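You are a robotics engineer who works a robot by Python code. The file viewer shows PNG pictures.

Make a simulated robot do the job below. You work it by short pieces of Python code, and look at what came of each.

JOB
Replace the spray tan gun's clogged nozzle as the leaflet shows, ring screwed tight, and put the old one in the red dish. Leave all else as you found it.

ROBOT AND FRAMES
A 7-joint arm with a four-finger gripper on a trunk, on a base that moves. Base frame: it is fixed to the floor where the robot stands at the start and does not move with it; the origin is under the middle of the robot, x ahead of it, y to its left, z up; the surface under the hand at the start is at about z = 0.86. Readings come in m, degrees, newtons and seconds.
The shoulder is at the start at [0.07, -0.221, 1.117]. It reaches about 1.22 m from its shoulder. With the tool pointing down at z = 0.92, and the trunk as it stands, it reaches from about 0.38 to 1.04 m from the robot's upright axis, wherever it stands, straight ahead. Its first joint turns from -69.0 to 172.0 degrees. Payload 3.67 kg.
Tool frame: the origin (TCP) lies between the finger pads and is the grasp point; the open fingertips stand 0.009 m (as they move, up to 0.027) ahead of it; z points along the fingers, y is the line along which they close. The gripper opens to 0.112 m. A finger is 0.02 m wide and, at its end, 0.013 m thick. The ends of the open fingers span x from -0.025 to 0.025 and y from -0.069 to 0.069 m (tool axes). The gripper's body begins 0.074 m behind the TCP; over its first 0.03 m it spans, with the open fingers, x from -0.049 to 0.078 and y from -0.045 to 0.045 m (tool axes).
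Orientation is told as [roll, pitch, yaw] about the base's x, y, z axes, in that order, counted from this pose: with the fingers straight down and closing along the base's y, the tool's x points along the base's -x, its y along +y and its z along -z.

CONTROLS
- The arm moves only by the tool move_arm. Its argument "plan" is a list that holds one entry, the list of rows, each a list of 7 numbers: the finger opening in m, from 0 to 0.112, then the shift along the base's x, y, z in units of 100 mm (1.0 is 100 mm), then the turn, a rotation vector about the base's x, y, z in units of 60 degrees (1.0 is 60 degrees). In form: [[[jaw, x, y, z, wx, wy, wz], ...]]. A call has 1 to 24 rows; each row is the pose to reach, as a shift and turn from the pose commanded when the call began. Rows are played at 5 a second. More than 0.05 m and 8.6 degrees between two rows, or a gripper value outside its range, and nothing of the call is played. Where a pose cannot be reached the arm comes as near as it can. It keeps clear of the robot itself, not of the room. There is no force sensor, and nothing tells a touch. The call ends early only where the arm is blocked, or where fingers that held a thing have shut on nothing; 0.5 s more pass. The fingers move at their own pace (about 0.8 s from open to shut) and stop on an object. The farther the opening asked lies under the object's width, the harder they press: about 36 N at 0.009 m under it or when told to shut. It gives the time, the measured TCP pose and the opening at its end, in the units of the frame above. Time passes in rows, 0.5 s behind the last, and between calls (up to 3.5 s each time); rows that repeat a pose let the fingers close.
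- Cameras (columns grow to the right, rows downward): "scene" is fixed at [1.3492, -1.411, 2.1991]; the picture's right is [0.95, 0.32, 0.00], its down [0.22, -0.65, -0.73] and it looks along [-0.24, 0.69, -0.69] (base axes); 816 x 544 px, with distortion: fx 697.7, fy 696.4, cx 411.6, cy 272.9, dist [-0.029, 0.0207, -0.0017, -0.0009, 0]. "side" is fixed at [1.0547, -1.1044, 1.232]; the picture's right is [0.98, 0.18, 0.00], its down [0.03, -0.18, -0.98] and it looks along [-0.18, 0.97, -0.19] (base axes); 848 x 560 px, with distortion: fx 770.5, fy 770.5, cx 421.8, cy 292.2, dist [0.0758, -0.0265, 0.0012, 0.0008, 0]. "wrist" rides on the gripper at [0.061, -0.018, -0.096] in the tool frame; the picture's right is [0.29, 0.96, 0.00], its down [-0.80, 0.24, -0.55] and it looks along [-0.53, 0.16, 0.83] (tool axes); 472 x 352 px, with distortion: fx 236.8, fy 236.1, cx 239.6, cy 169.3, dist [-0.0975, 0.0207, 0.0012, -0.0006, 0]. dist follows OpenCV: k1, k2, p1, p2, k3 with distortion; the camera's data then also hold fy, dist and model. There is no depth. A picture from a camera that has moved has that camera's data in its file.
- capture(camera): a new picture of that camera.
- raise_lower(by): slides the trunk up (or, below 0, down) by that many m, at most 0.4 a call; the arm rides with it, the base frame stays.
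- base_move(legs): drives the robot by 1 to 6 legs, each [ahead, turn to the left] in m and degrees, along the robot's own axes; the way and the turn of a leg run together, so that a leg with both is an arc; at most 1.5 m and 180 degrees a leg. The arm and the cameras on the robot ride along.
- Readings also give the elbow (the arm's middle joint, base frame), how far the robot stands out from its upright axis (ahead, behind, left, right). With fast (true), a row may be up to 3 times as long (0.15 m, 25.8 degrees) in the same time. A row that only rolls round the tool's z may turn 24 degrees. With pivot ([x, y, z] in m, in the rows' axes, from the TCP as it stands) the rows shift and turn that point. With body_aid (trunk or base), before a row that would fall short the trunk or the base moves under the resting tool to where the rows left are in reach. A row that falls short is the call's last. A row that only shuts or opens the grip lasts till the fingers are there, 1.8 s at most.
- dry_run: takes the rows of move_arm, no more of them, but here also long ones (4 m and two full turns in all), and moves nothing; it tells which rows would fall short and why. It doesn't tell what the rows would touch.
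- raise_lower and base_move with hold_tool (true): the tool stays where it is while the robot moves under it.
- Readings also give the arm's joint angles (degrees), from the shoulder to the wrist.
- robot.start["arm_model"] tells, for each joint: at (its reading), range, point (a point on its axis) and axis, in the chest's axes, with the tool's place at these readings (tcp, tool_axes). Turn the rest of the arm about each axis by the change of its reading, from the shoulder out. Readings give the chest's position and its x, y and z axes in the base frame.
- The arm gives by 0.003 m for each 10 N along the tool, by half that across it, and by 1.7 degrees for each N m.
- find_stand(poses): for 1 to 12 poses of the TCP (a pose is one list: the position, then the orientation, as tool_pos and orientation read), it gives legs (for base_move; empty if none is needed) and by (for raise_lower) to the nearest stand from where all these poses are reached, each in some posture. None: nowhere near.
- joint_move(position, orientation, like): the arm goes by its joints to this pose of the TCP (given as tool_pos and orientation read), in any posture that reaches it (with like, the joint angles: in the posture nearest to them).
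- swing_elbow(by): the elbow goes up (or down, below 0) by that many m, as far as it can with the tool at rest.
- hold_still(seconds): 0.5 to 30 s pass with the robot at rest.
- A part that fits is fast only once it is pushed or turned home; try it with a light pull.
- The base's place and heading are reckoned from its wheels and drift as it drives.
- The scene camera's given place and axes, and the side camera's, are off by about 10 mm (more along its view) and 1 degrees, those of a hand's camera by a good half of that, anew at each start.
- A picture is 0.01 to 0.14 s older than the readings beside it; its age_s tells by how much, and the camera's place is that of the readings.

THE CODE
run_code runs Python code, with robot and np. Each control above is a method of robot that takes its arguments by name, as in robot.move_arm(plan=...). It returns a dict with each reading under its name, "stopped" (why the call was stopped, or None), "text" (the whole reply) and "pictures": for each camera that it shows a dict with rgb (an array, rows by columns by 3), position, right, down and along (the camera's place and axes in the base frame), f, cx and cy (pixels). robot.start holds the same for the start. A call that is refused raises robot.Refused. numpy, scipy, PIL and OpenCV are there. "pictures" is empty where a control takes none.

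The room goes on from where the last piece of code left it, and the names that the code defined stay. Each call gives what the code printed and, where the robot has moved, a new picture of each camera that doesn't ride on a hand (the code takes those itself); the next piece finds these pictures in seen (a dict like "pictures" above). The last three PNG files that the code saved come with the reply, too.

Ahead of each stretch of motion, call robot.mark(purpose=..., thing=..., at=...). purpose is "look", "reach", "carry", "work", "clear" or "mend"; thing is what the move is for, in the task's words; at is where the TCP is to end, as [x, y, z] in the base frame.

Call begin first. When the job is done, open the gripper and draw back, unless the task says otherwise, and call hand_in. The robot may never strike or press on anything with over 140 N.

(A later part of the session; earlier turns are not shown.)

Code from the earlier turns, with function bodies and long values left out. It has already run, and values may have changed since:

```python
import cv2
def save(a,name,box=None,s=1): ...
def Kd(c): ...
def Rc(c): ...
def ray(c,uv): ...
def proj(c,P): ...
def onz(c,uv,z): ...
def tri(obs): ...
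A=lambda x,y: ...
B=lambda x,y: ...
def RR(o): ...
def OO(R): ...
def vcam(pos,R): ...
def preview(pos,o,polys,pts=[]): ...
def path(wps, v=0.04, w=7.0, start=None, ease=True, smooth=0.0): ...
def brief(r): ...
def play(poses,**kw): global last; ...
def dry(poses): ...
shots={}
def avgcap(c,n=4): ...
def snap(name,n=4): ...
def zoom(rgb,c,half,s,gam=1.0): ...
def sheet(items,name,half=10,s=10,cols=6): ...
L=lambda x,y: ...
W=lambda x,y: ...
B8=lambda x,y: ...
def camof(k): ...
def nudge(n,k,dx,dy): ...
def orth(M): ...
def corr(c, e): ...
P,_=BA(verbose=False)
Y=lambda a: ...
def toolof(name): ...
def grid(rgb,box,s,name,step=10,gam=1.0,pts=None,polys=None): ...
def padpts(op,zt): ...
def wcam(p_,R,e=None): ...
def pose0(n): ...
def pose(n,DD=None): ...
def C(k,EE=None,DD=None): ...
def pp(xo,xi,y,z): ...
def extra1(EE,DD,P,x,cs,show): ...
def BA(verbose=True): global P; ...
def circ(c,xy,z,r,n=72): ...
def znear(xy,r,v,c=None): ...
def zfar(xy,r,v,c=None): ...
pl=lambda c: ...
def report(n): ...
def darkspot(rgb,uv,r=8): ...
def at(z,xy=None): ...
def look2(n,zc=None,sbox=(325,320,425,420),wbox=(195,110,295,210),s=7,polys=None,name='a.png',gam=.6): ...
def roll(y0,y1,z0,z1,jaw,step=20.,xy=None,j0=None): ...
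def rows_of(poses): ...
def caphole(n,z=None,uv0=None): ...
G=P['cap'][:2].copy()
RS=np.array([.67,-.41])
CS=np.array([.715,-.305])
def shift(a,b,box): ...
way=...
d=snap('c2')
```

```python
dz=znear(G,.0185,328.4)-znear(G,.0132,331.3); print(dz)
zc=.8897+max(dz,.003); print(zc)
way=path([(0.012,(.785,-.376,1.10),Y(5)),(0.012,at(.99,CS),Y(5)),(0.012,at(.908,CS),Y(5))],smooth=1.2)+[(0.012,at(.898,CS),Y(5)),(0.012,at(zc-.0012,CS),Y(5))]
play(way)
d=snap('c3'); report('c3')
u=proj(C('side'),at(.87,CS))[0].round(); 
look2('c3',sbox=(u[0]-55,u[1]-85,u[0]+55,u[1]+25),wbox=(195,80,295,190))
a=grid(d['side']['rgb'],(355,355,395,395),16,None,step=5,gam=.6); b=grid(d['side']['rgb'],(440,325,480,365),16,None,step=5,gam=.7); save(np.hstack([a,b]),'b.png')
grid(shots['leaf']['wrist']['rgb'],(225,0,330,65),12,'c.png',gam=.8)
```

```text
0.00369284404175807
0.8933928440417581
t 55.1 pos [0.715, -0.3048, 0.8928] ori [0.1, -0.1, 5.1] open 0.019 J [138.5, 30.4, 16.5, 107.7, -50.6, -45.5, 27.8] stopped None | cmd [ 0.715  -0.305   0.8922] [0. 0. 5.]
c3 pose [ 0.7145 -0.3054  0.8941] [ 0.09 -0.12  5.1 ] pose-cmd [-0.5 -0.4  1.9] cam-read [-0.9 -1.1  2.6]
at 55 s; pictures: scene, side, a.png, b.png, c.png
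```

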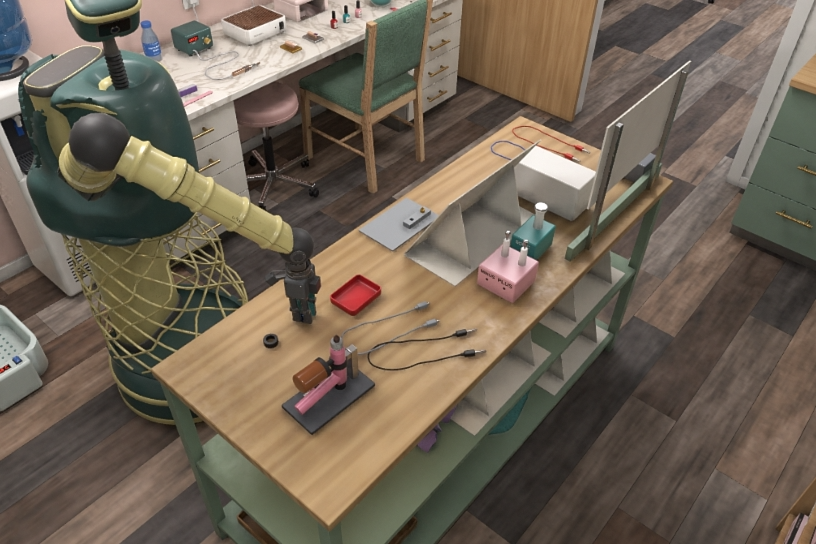

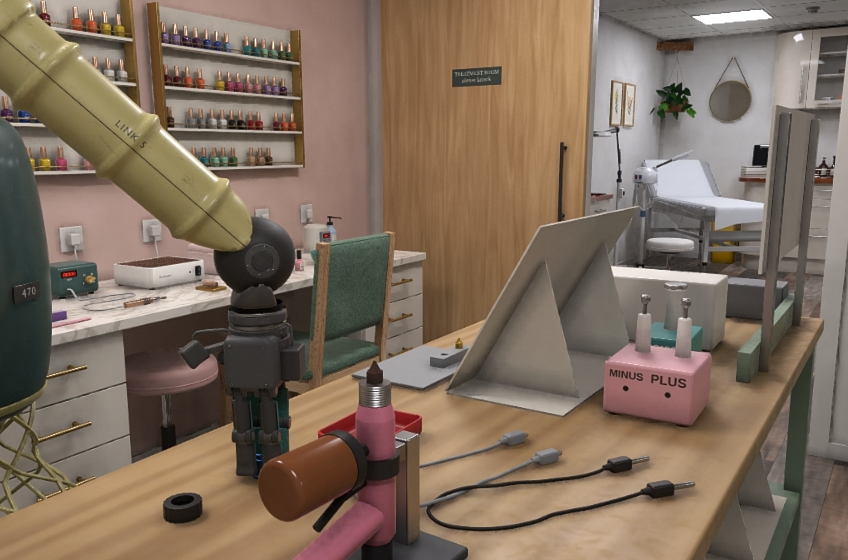

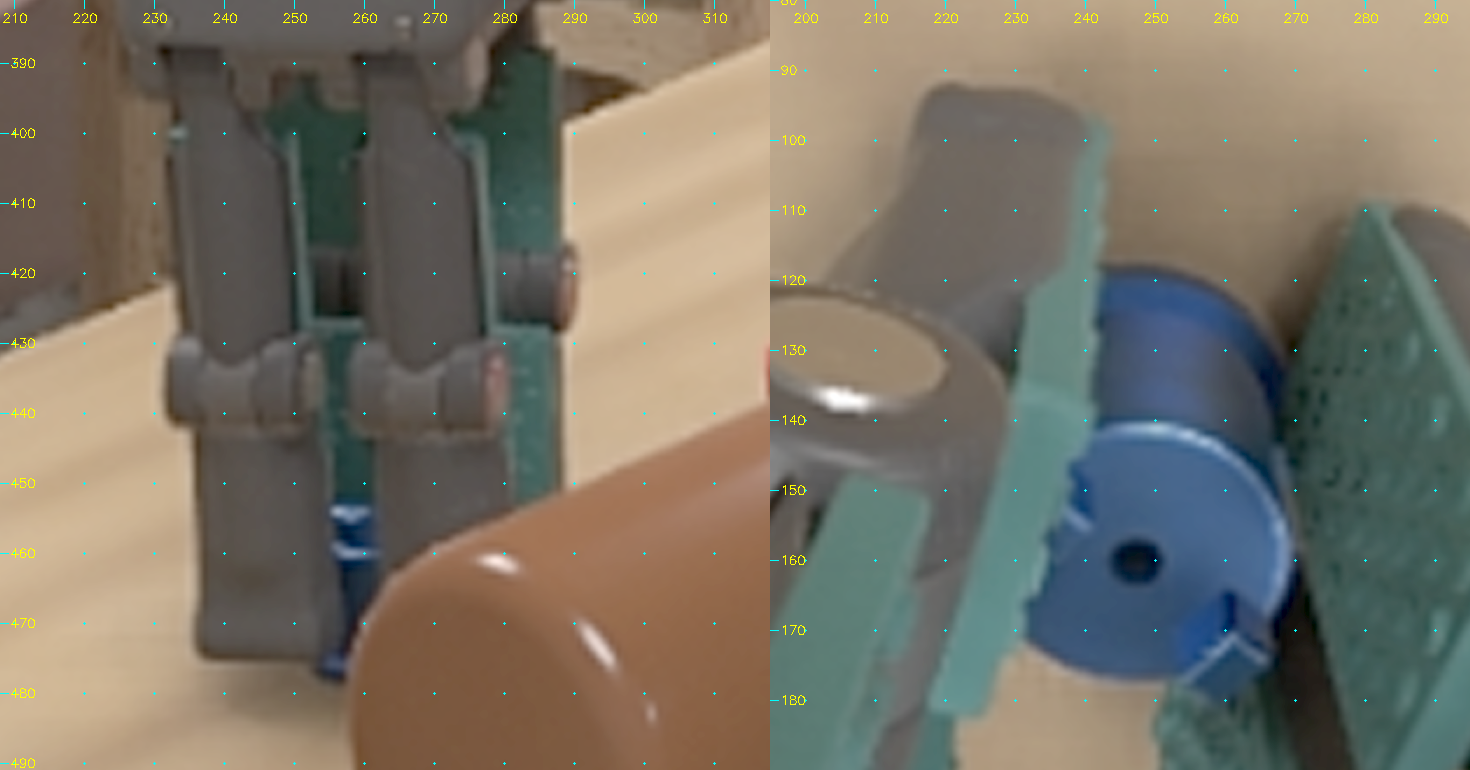

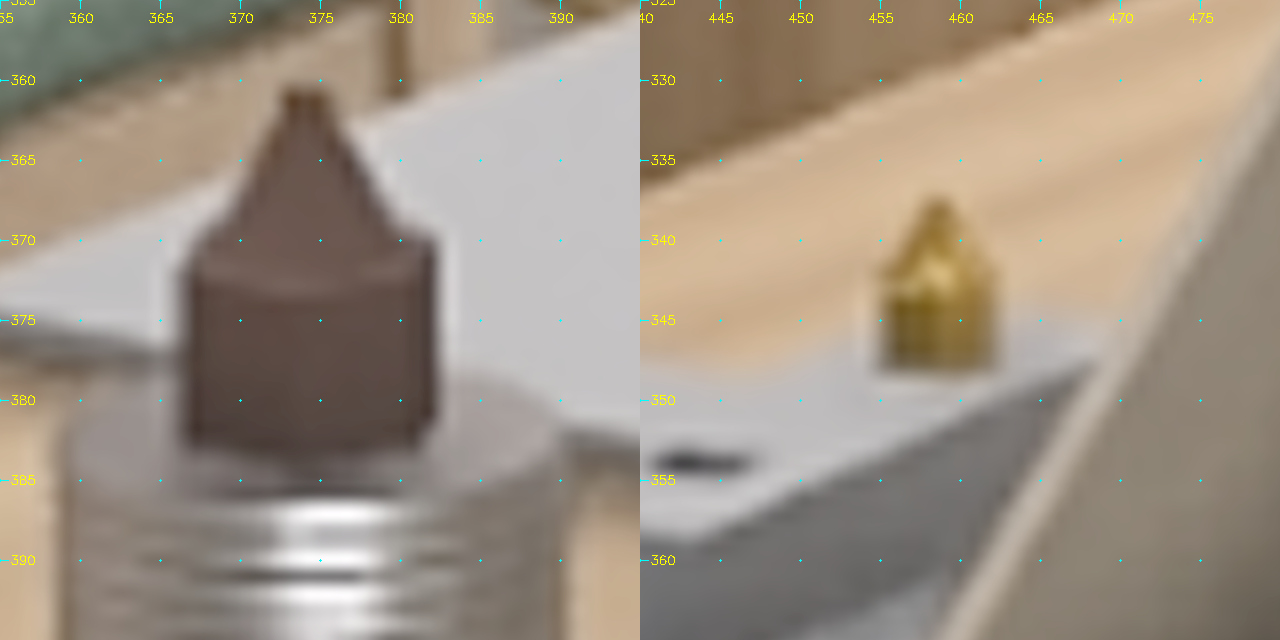

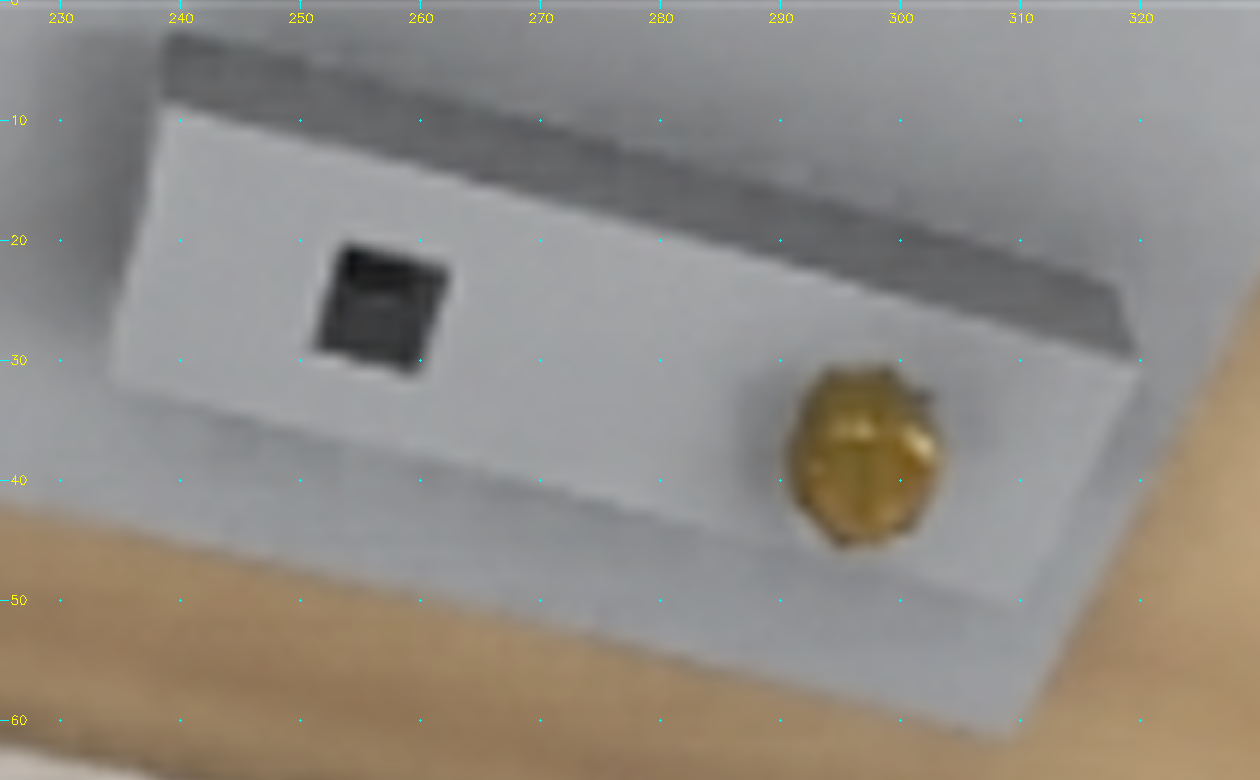

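```python
a=onz(C('c2'),(243,103.4),1.035); b=onz(C('c2'),(252.1,105.7),1.035); v=b-a
print(a,b,np.degrees(np.arctan2(v[1],v[0])), 'corner az',np.degrees(np.arctan2(*(b[:2]-G)[::-1])),np.linalg.norm(b[:2]-G))
def hexp(c,xy,z,az,r=.00693):
    a=np.radians(az+60*np.arange(7)); return proj(c,np.c_[xy[0]+r*np.cos(a),xy[1]+r*np.sin(a),np.full(7,z)])
for az in (-10,-5,0,5,10,15): print(az,np.sort(hexp(C('side'),G,1.035,az)[:6,0]).round(1))
print('hex top',znear(G,.006,373),'tip',znear(G,.001,360.8))
N0=onz(C('leaf'),(296.8,36.2),.8845); print(N0, onz(C('leaf'),(296.8,39.2),.8935), P['tip'])
cs_=[onz(C('leaf'),u,.8845) for u in ((238.4,8.3),(320,30),(310,50.5),(234,32))]; print(np.array(cs_), 'mirror of hole',2*np.mean(cs_,0)-P['hole'])
hh=[onz(C('leaf'),u,.8845) for u in ((253.5,20),(262.7,22.5),(259.7,31.3),(250.8,29))]; print([np.linalg.norm(hh[i]-hh[i-1]) for i in range(4)])
for uv in ((300,31),(293.3,31.2),(295,45.7),(301,43.7)):
    for z in (.8845,.8935):
        q=onz(C('leaf'),uv,z)-N0; print(uv,z,np.degrees(np.arctan2(q[1],q[0])).round(),np.linalg.norm(q[:2]).round(4))
print('dish',[onz(C('s0'),u,.88) for u in ((279.5,118),(316.5,148.5),(292,173.5),(255,146))], onz(C('scene'),A(383,490),.88))
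```

```text
[ 0.8867 -0.4888  1.035 ] [ 0.8859 -0.482   1.035 ] 96.93982400356263 corner az 153.5972692619136 0.00792281067771195
-10 [366.8 367.6 373.5 375.2 380.9 381.9]
-5 [366.6 368.1 372.8 375.9 380.5 382.1]
0 [366.4 368.6 372.1 376.6 380.  382.3]
5 [366.2 369.1 371.4 377.3 379.4 382.4]
10 [366.1 369.7 370.7 378.  378.9 382.5]
15 [366.1 370.1 370.3 378.2 378.6 382.5]
hex top 1.0442716638527774 tip 1.053402353323612
[0.873  0.205  0.8845] [0.8716 0.2039 0.8935] [0.8725 0.2039 0.9032]
[[0.8309 0.1403 0.8845]
 [0.8684 0.2322 0.8845]
 [0.8946 0.2223 0.8845]
 [0.8573 0.1305 0.8845]] mirror of hole [0.872  0.2045 0.8845]
[np.float64(0.01111085744196653), np.float64(0.011109167464462503), np.float64(0.011061619922669758), np.float64(0.011032700964289708)]
(300, 31) 0.8845 150.0 0.0072
(300, 31) 0.8935 169.0 0.0115
(293.3, 31.2) 0.8845 -148.0 0.0081
(293.3, 31.2) 0.8935 -156.0 0.0131
(295, 45.7) 0.8845 -9.0 0.0126
(295, 45.7) 0.8935 -24.0 0.0075
(301, 43.7) 0.8845 27.0 0.012
(301, 43.7) 0.8935 39.0 0.0065
dish [array([ 0.7494, -0.2288,  0.88  ]), array([ 0.7933, -0.12  ,  0.88  ]), array([ 0.8742, -0.1462,  0.88  ]), array([ 0.828, -0.257,  0.88 ])] [ 0.8111 -0.1865  0.88  ]
at 55 s; pictures: none, as the robot has not moved
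```

```python
robot.mark(purpose='clear',thing='air cap',at=[.715,-.305,.935])
play([(0.038,at(.893,CS),Y(5)),(0.038,at(.894,CS),Y(5)),(0.038,at(.91,CS),Y(5)),(0.038,at(.935,CS),Y(5))])
d=snap('c4'); report('c4')
XO=.016
def offs(yaw,xo=XO): return xo*np.array([np.cos(np.radians(yaw)),np.sin(np.radians(yaw))])
GC=np.array([.8926,-.4848])
NC=GC+offs(-25)
robot.mark(purpose='reach',thing='clogged nozzle',at=[float(NC[0]),float(NC[1]),1.063])
way=path([(0.038,at(1.0,CS),Y(0)),(0.038,(.80,-.39,1.115),Y(-15)),(0.034,at(1.12,NC),Y(-25)),(0.034,at(1.093,NC),Y(-25))],smooth=.8)+[(0.034,at(z,NC),Y(-25)) for z in (1.079,1.069,1.0642)]
play(way)
d=snap('n0'); report('n0')
pn=lambda c:[hexp(c,G,1.035,35),hexp(c,G,1.0442,35),circ(c,G,1.035,.0135)]
look2('n0',sbox=(330,320,420,410),wbox=(205,65,295,155),s=8,polys=pn)
grid(shots['c4']['wrist']['rgb'],(195,70,295,170),7,'b.png',gam=.7)
p_,R=pose('n0'); print(R.T@(at(1.04,G)-p_))
```

```text
t 57.2 pos [0.7144, -0.3069, 0.9341] ori [0.1, -0.1, 5.1] open 0.0385 J [141.8, 31.2, 17.2, 107.6, -48.9, -49.3, 26.5] stopped None | cmd [ 0.715 -0.305  0.935] [0. 0. 5.]
c4 pose [ 0.7151 -0.3064  0.9346] [ 0.08 -0.09  5.13] pose-cmd [ 0.1 -1.4 -0.4] cam-read [1.5 1.  0.9]
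t 61.0 pos [0.9062, -0.4925, 1.0641] ori [0.0, 0.0, -24.8] open 0.0354 J [131.3, 29.6, 17.1, 62.2, -33.8, -73.5, 24.5] stopped None | cmd [ 0.9071 -0.4916  1.0642] [  0.   0. -25.]
n0 pose [ 0.9064 -0.4924  1.0642] [ -0.05   0.01 -24.75] pose-cmd [-0.7 -0.8  0. ] cam-read [0.5 0.3 0.2]
[0.0151 0.0006 0.0242]
at 61 s; pictures: scene, side, a.png, b.png
```

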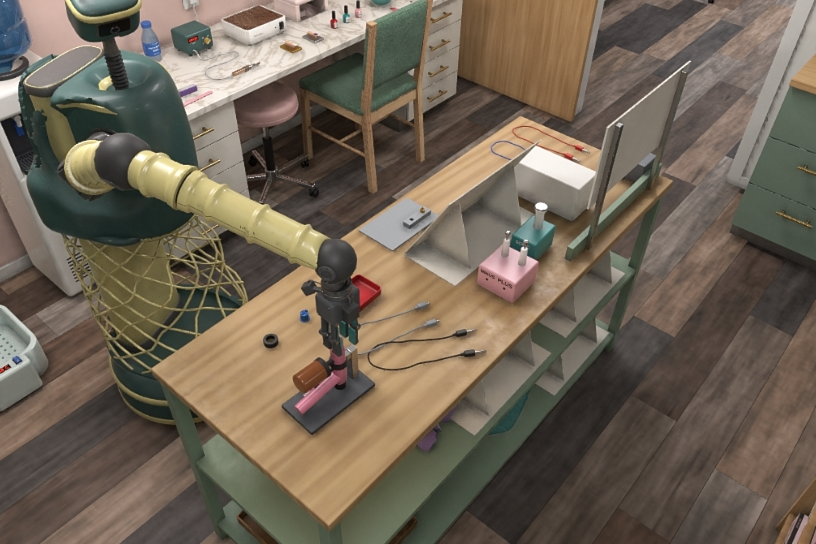

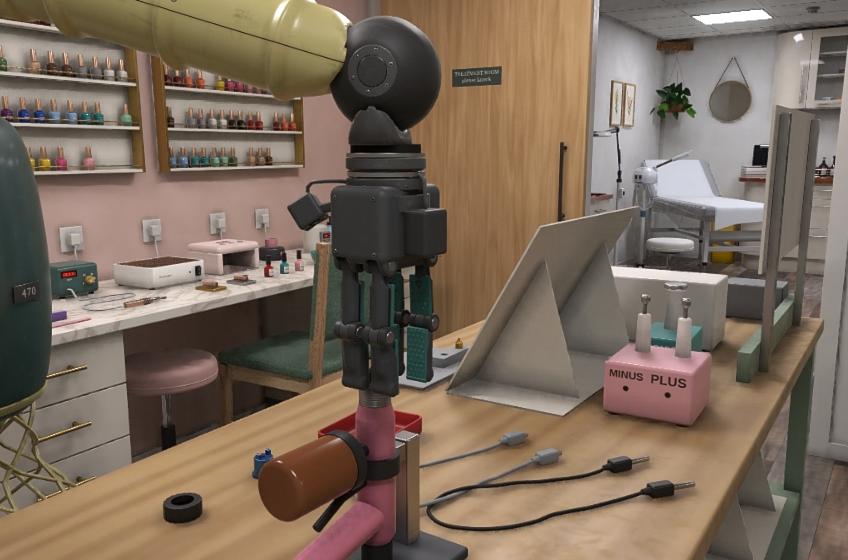

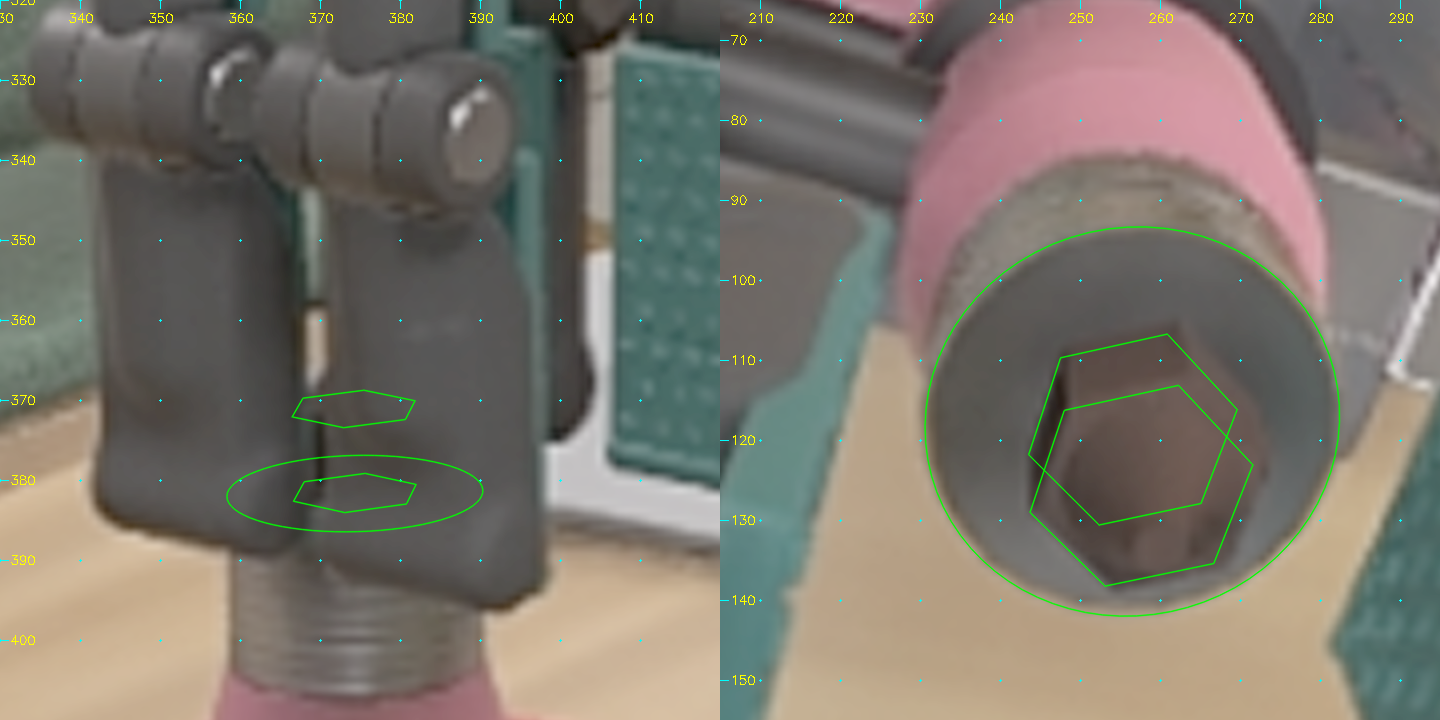

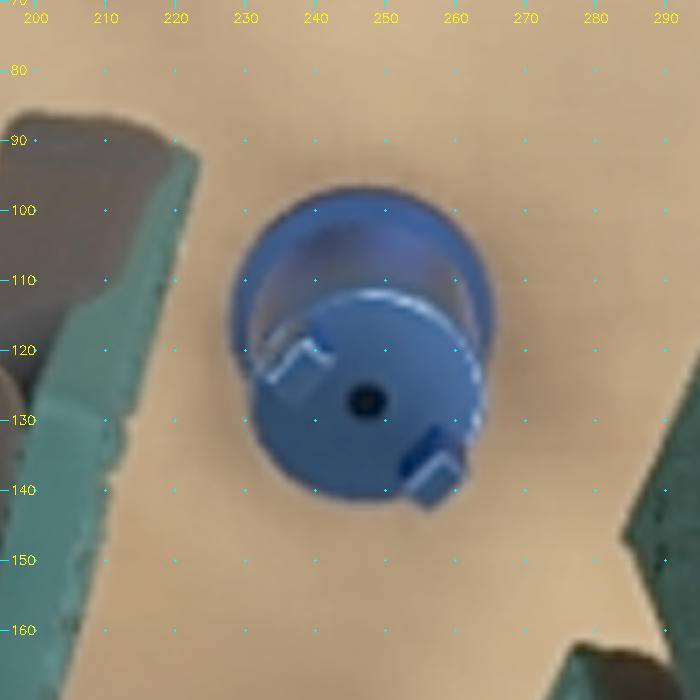

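```python
NC=NC+[.0003,.0007]
play([(0.024,at(1.0636,NC),Y(-25)),(0.003,at(1.0636,NC),Y(-25))])
d=snap('n1'); report('n1')
robot.mark(purpose='work',thing='clogged nozzle',at=[float(NC[0]),float(NC[1]),1.10])
play([(0.003,at(z,NC),Y(-25)) for z in (1.066,1.069,1.072)])
d=snap('n2'); report('n2')
look2('n1',sbox=(330,320,420,410),wbox=(205,65,295,155),s=8)
look2('n2',sbox=(330,320,420,410),wbox=(205,65,295,155),s=8,name='b.png')
print(shift(shots['n1']['side']['rgb'],d['side']['rgb'],(340,150,440,255)))
```

```text
t 62.1 pos [0.9063, -0.4919, 1.0643] ori [0.1, 0.1, -25.1] open 0.0151 J [131.1, 29.5, 17.1, 62.0, -33.6, -73.6, 24.7] stopped None | cmd [ 0.9074 -0.4909  1.0636] [  0.   0. -25.]
n1 pose [ 0.9062 -0.4918  1.0645] [  0.08   0.09 -25.1 ] pose-cmd [-1.2 -0.9  0.9] cam-read [-0.2  0.2  0.3]
t 63.1 pos [0.907, -0.491, 1.0713] ori [0.1, 0.1, -25.1] open 0.0151 J [131.5, 29.3, 17.0, 61.7, -33.4, -74.2, 24.6] stopped None | cmd [ 0.9074 -0.4909  1.072 ] [  0.   0. -25.]
n2 pose [ 0.9073 -0.4913  1.0716] [  0.06   0.04 -25.04] pose-cmd [-0.1 -0.4 -0.4] cam-read [ 0.5 -0.6  0.6]
(array([-0.3373, -9.6233], dtype=float32), 0.98)
at 63 s; pictures: scene, side, a.png, b.png
```

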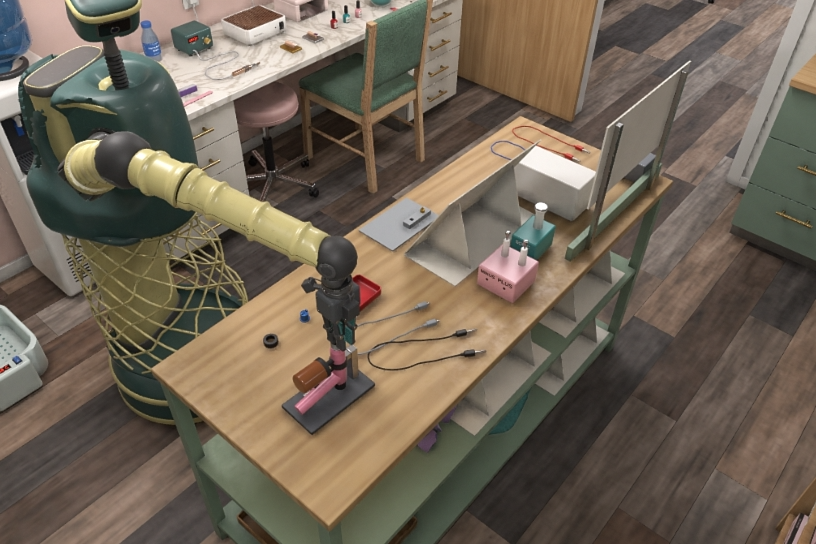

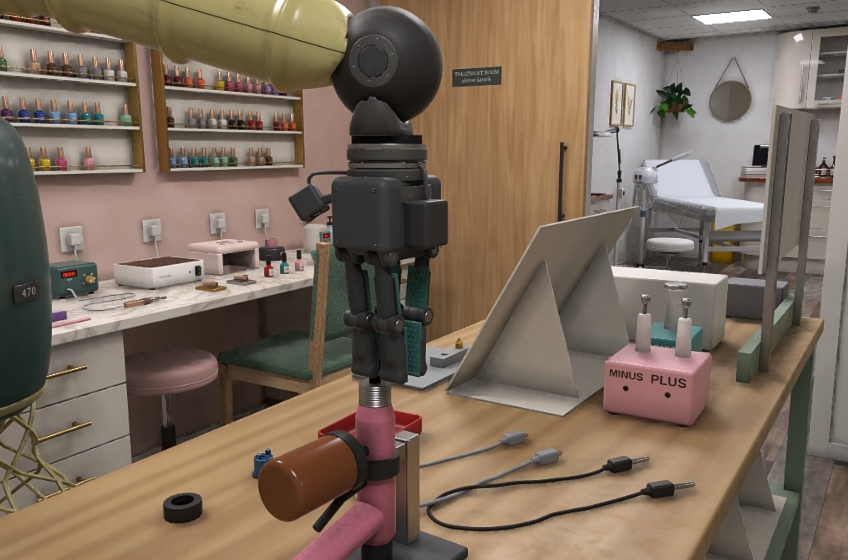

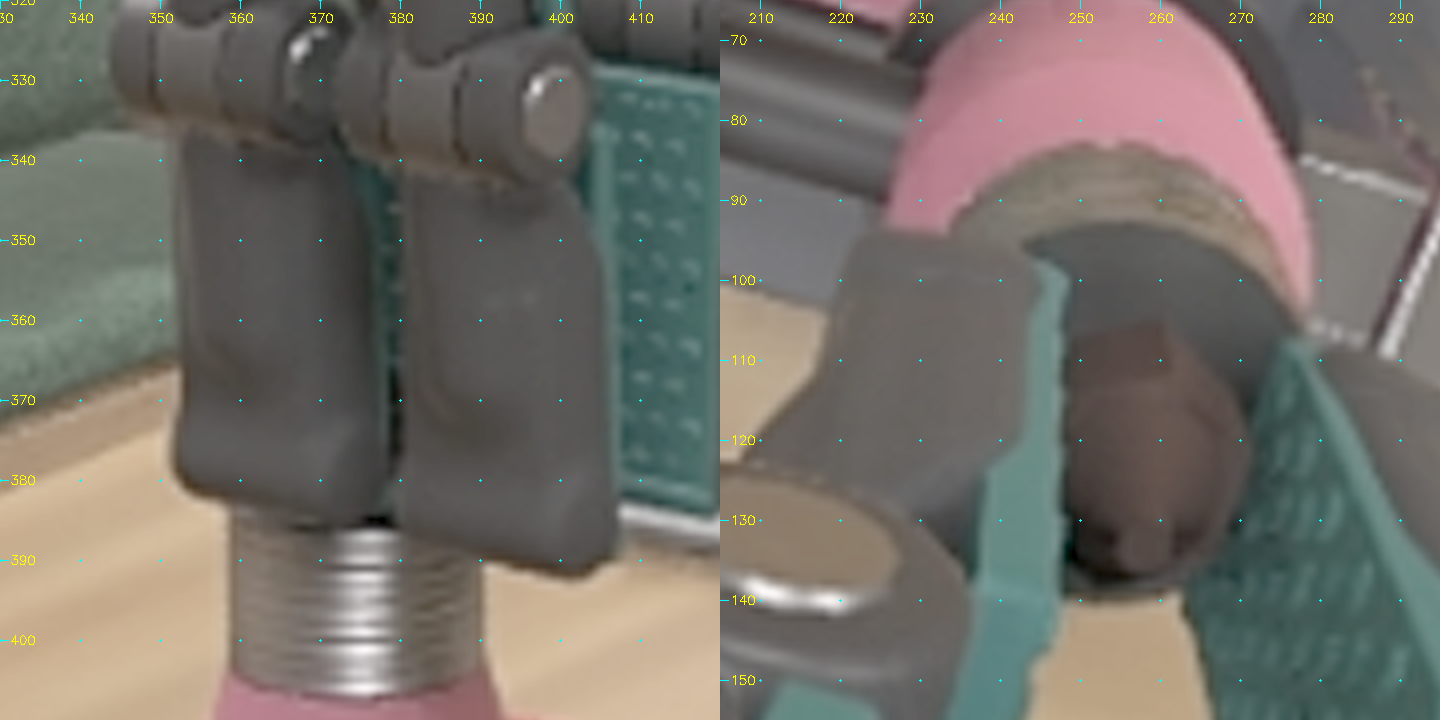

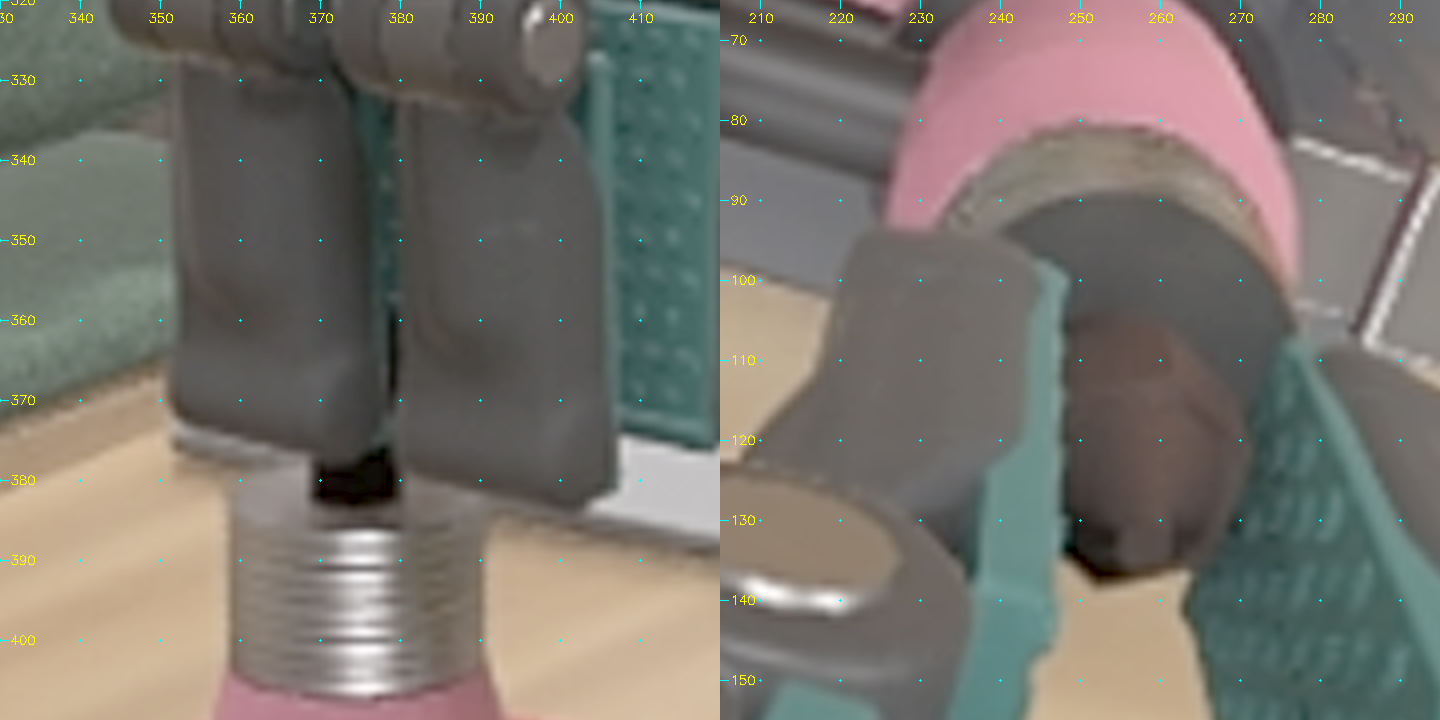

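```python
play([(0.003,at(z,NC),Y(-25)) for z in (1.077,1.083)])
d=snap('n3'); report('n3')
look2('n3',sbox=(345,345,405,405),wbox=(225,80,285,140),s=12)
```

```text
t 64.0 pos [0.9073, -0.4901, 1.0819] ori [0.1, 0.1, -25.1] open 0.0151 J [131.7, 29.6, 18.1, 61.1, -34.2, -75.5, 24.9] stopped None | cmd [ 0.9074 -0.4909  1.083 ] [  0.   0. -25.]
n3 pose [ 0.9074 -0.4907  1.0825] [  0.04   0.06 -25.01] pose-cmd [ 0.   0.1 -0.5] cam-read [ 0.2 -1.3  1.2]
at 64 s; pictures: scene, side, a.png
```

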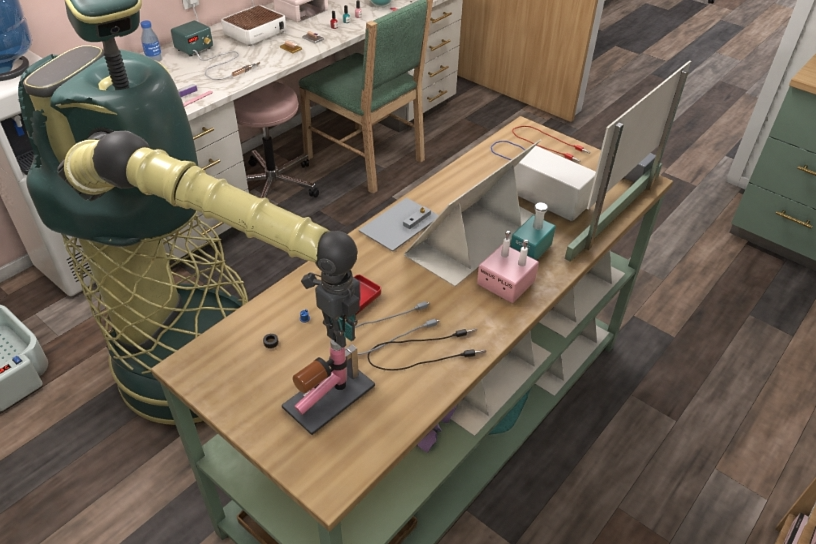

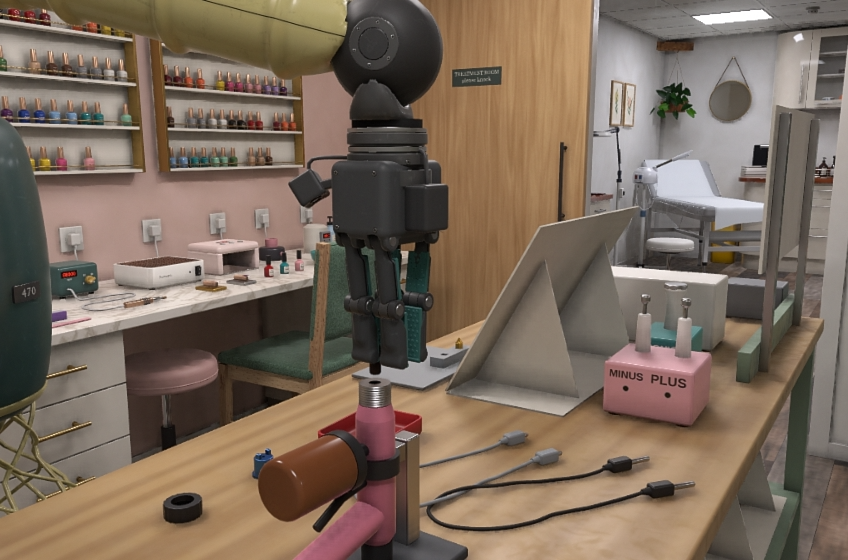

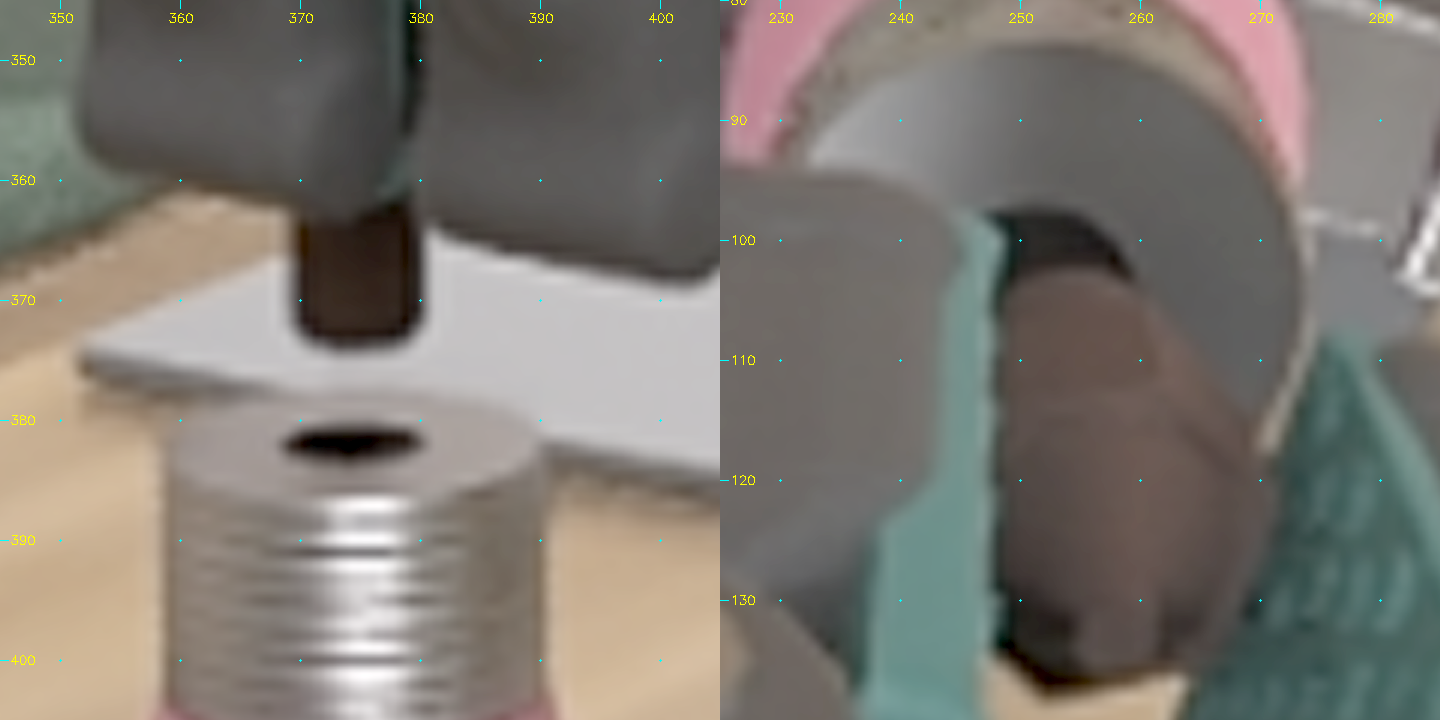

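```python
zs=znear(G,.0038,374.3); print(zs,pose('n3')[0][2]-zs)
DS=np.array([.811,-.188])+offs(-23,.004)
robot.mark(purpose='carry',thing='clogged nozzle',at=[float(DS[0]),float(DS[1]),.904])
way=path([(0.003,(NC[0]-.008,NC[1]+.025,1.10),Y(-25)),(0.003,(.85,-.30,1.08),Y(-24)),(0.003,at(.98,DS),Y(-23)),(0.003,at(.92,DS),Y(-23))],smooth=1.0)+[(0.003,at(.909,DS),Y(-23)),(0.003,at(.9038,DS),Y(-23))]
play(way)
d=snap('n4'); report('n4')
save(d['wrist']['rgb'],'w.png',s=2)
grid(d['wrist']['rgb'],(205,65,295,155),8,'a.png',gam=.7)
```

```text
1.042484166884511 0.04000160558396182
t 67.5 pos [0.8143, -0.1892, 0.9042] ori [-0.1, 0.0, -23.3] open 0.0151 J [131.4, 14.9, 20.0, 92.4, -34.3, -47.8, 50.8] stopped None | cmd [ 0.8147 -0.1896  0.9038] [  0.   0. -23.]
n4 pose [ 0.8145 -0.1894  0.9049] [ -0.06  -0.04 -23.24] pose-cmd [-0.2  0.2  1.1] cam-read [ 0.4 -0.3  1.4]
at 68 s; pictures: scene, side, w.png, a.png
```

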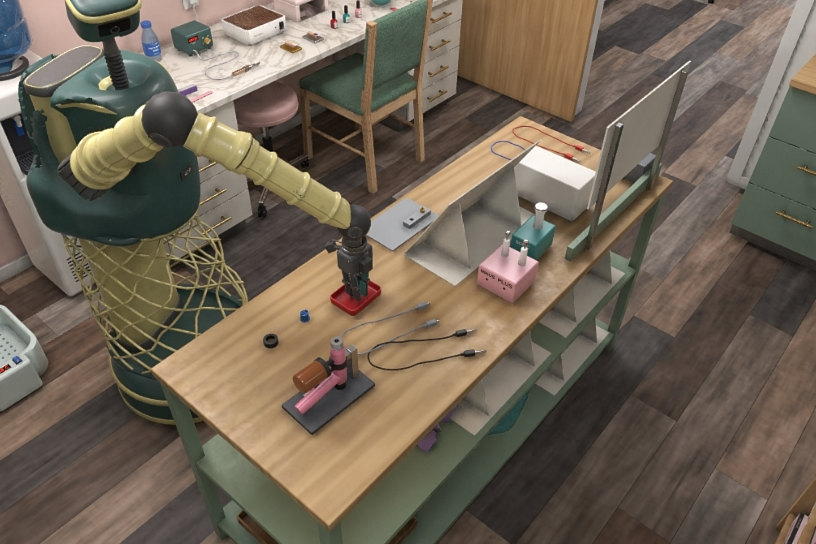

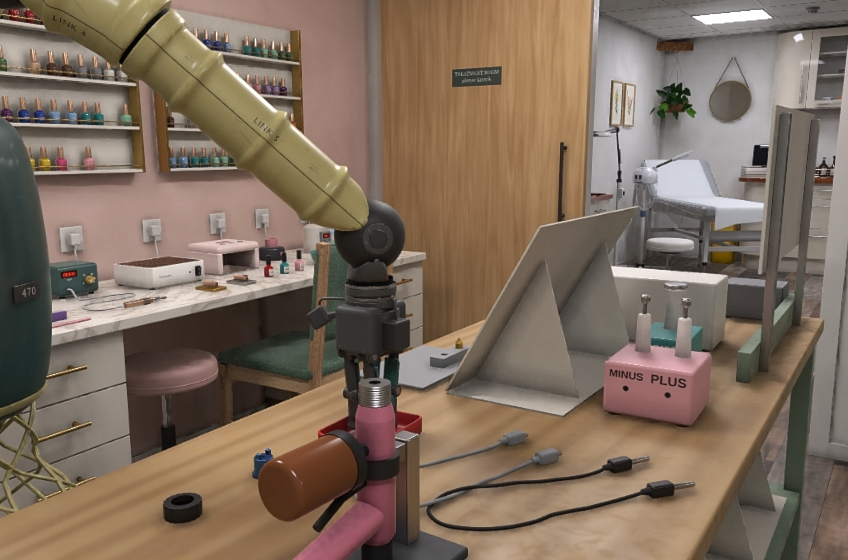

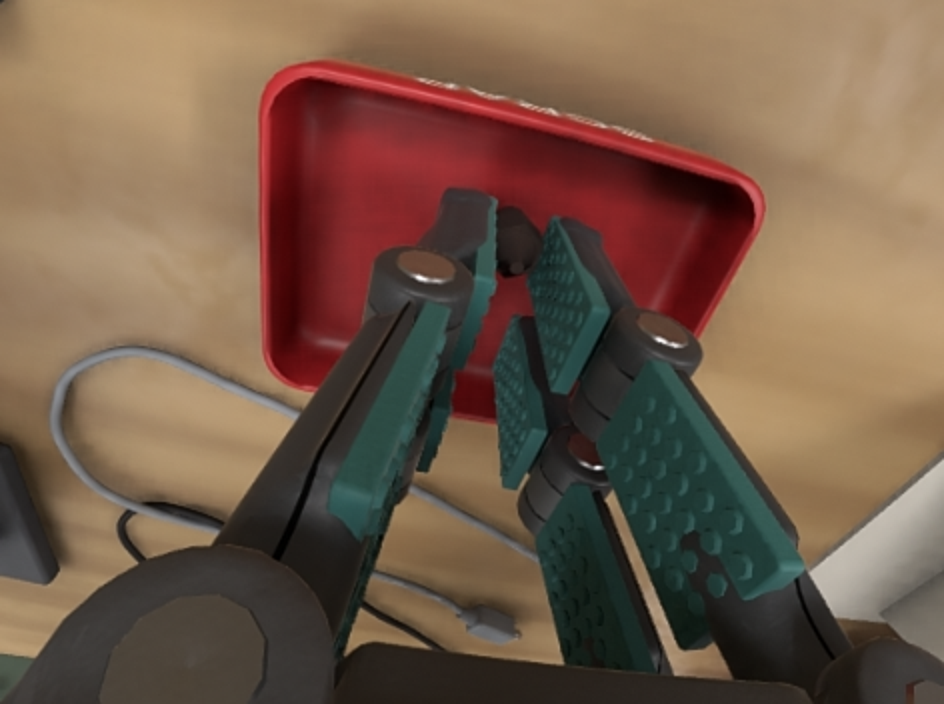

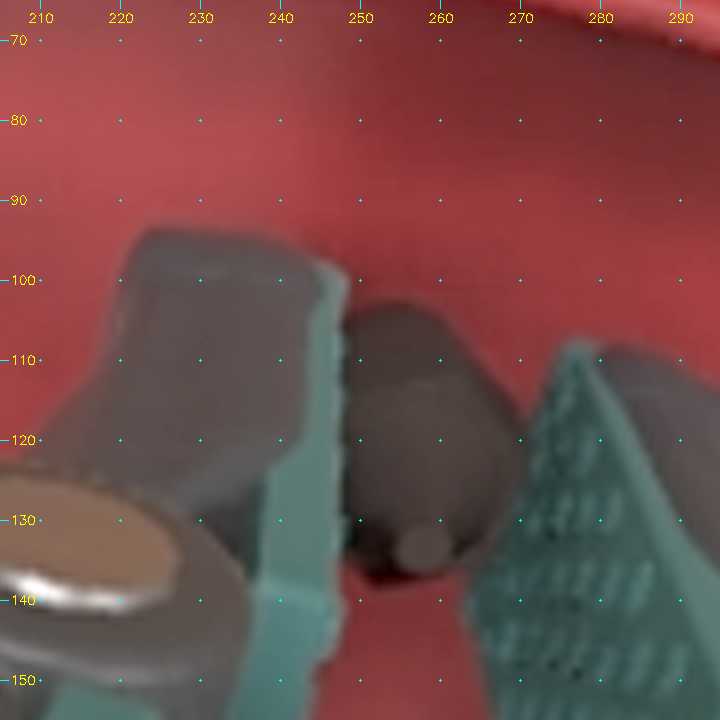

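```python
robot.mark(purpose='clear',thing='clogged nozzle',at=[float(DS[0]),float(DS[1]),.95])
play([(0.034,at(.9038,DS),Y(-23)),(0.034,at(.906,DS),Y(-23)),(0.034,at(.922,DS),Y(-23)),(0.034,at(.95,DS),Y(-23))])
d=snap('n5'); save(d['wrist']['rgb'],'b.png',s=2)
N0=np.array([.8722,.2043]); NN=N0+offs(-23,.0152)
robot.mark(purpose='reach',thing='new nozzle',at=[float(NN[0]),float(NN[1]),.914])
way=path([(0.034,(.817,-.15,.99),Y(-23)),(0.034,(.835,.02,.995),Y(-23)),(0.034,at(.985,NN),Y(-23)),(0.034,at(.945,NN),Y(-23))],smooth=.8)+[(0.034,at(z,NN),Y(-23)) for z in (.932,.924)]
t=robot.dry_run(plan=[rows_of(way)])['text']; print(t)
if 'every row' in t:
    play(way)
    d=snap('m0'); report('m0')
    pm=lambda c:[hexp(c,N0,.8845,37,.0073),hexp(c,N0,.8937,37,.0073)]
    look2('m0',sbox=(415,285,505,375),wbox=(205,65,295,155),s=8,polys=pm,gam=.8)
    save(d['wrist']['rgb'],'w.png',s=2)
```

```text
t 69.0 pos [0.8168, -0.1875, 0.9492] ori [0.1, 0.0, -22.7] open 0.0338 J [134.4, 15.7, 21.1, 92.0, -33.6, -51.6, 49.8] stopped None | cmd [ 0.8147 -0.1896  0.95  ] [  0.   0. -23.]
every row is in reach
t 72.5 pos [0.8865, 0.198, 0.9244] ori [0.1, 0.0, -22.7] open 0.0338 J [117.5, -14.9, 31.5, 55.8, -23.6, -64.8, 61.2] stopped None | cmd [0.8862 0.1984 0.924 ] [  0.   0. -23.]
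m0 pose [0.886  0.1978 0.9247] [  0.07  -0.   -22.78] pose-cmd [-0.1 -0.5  0.7] cam-read [-0.9 -0.4  0.5]
at 72 s; pictures: scene, side, b.png, a.png, w.png
```

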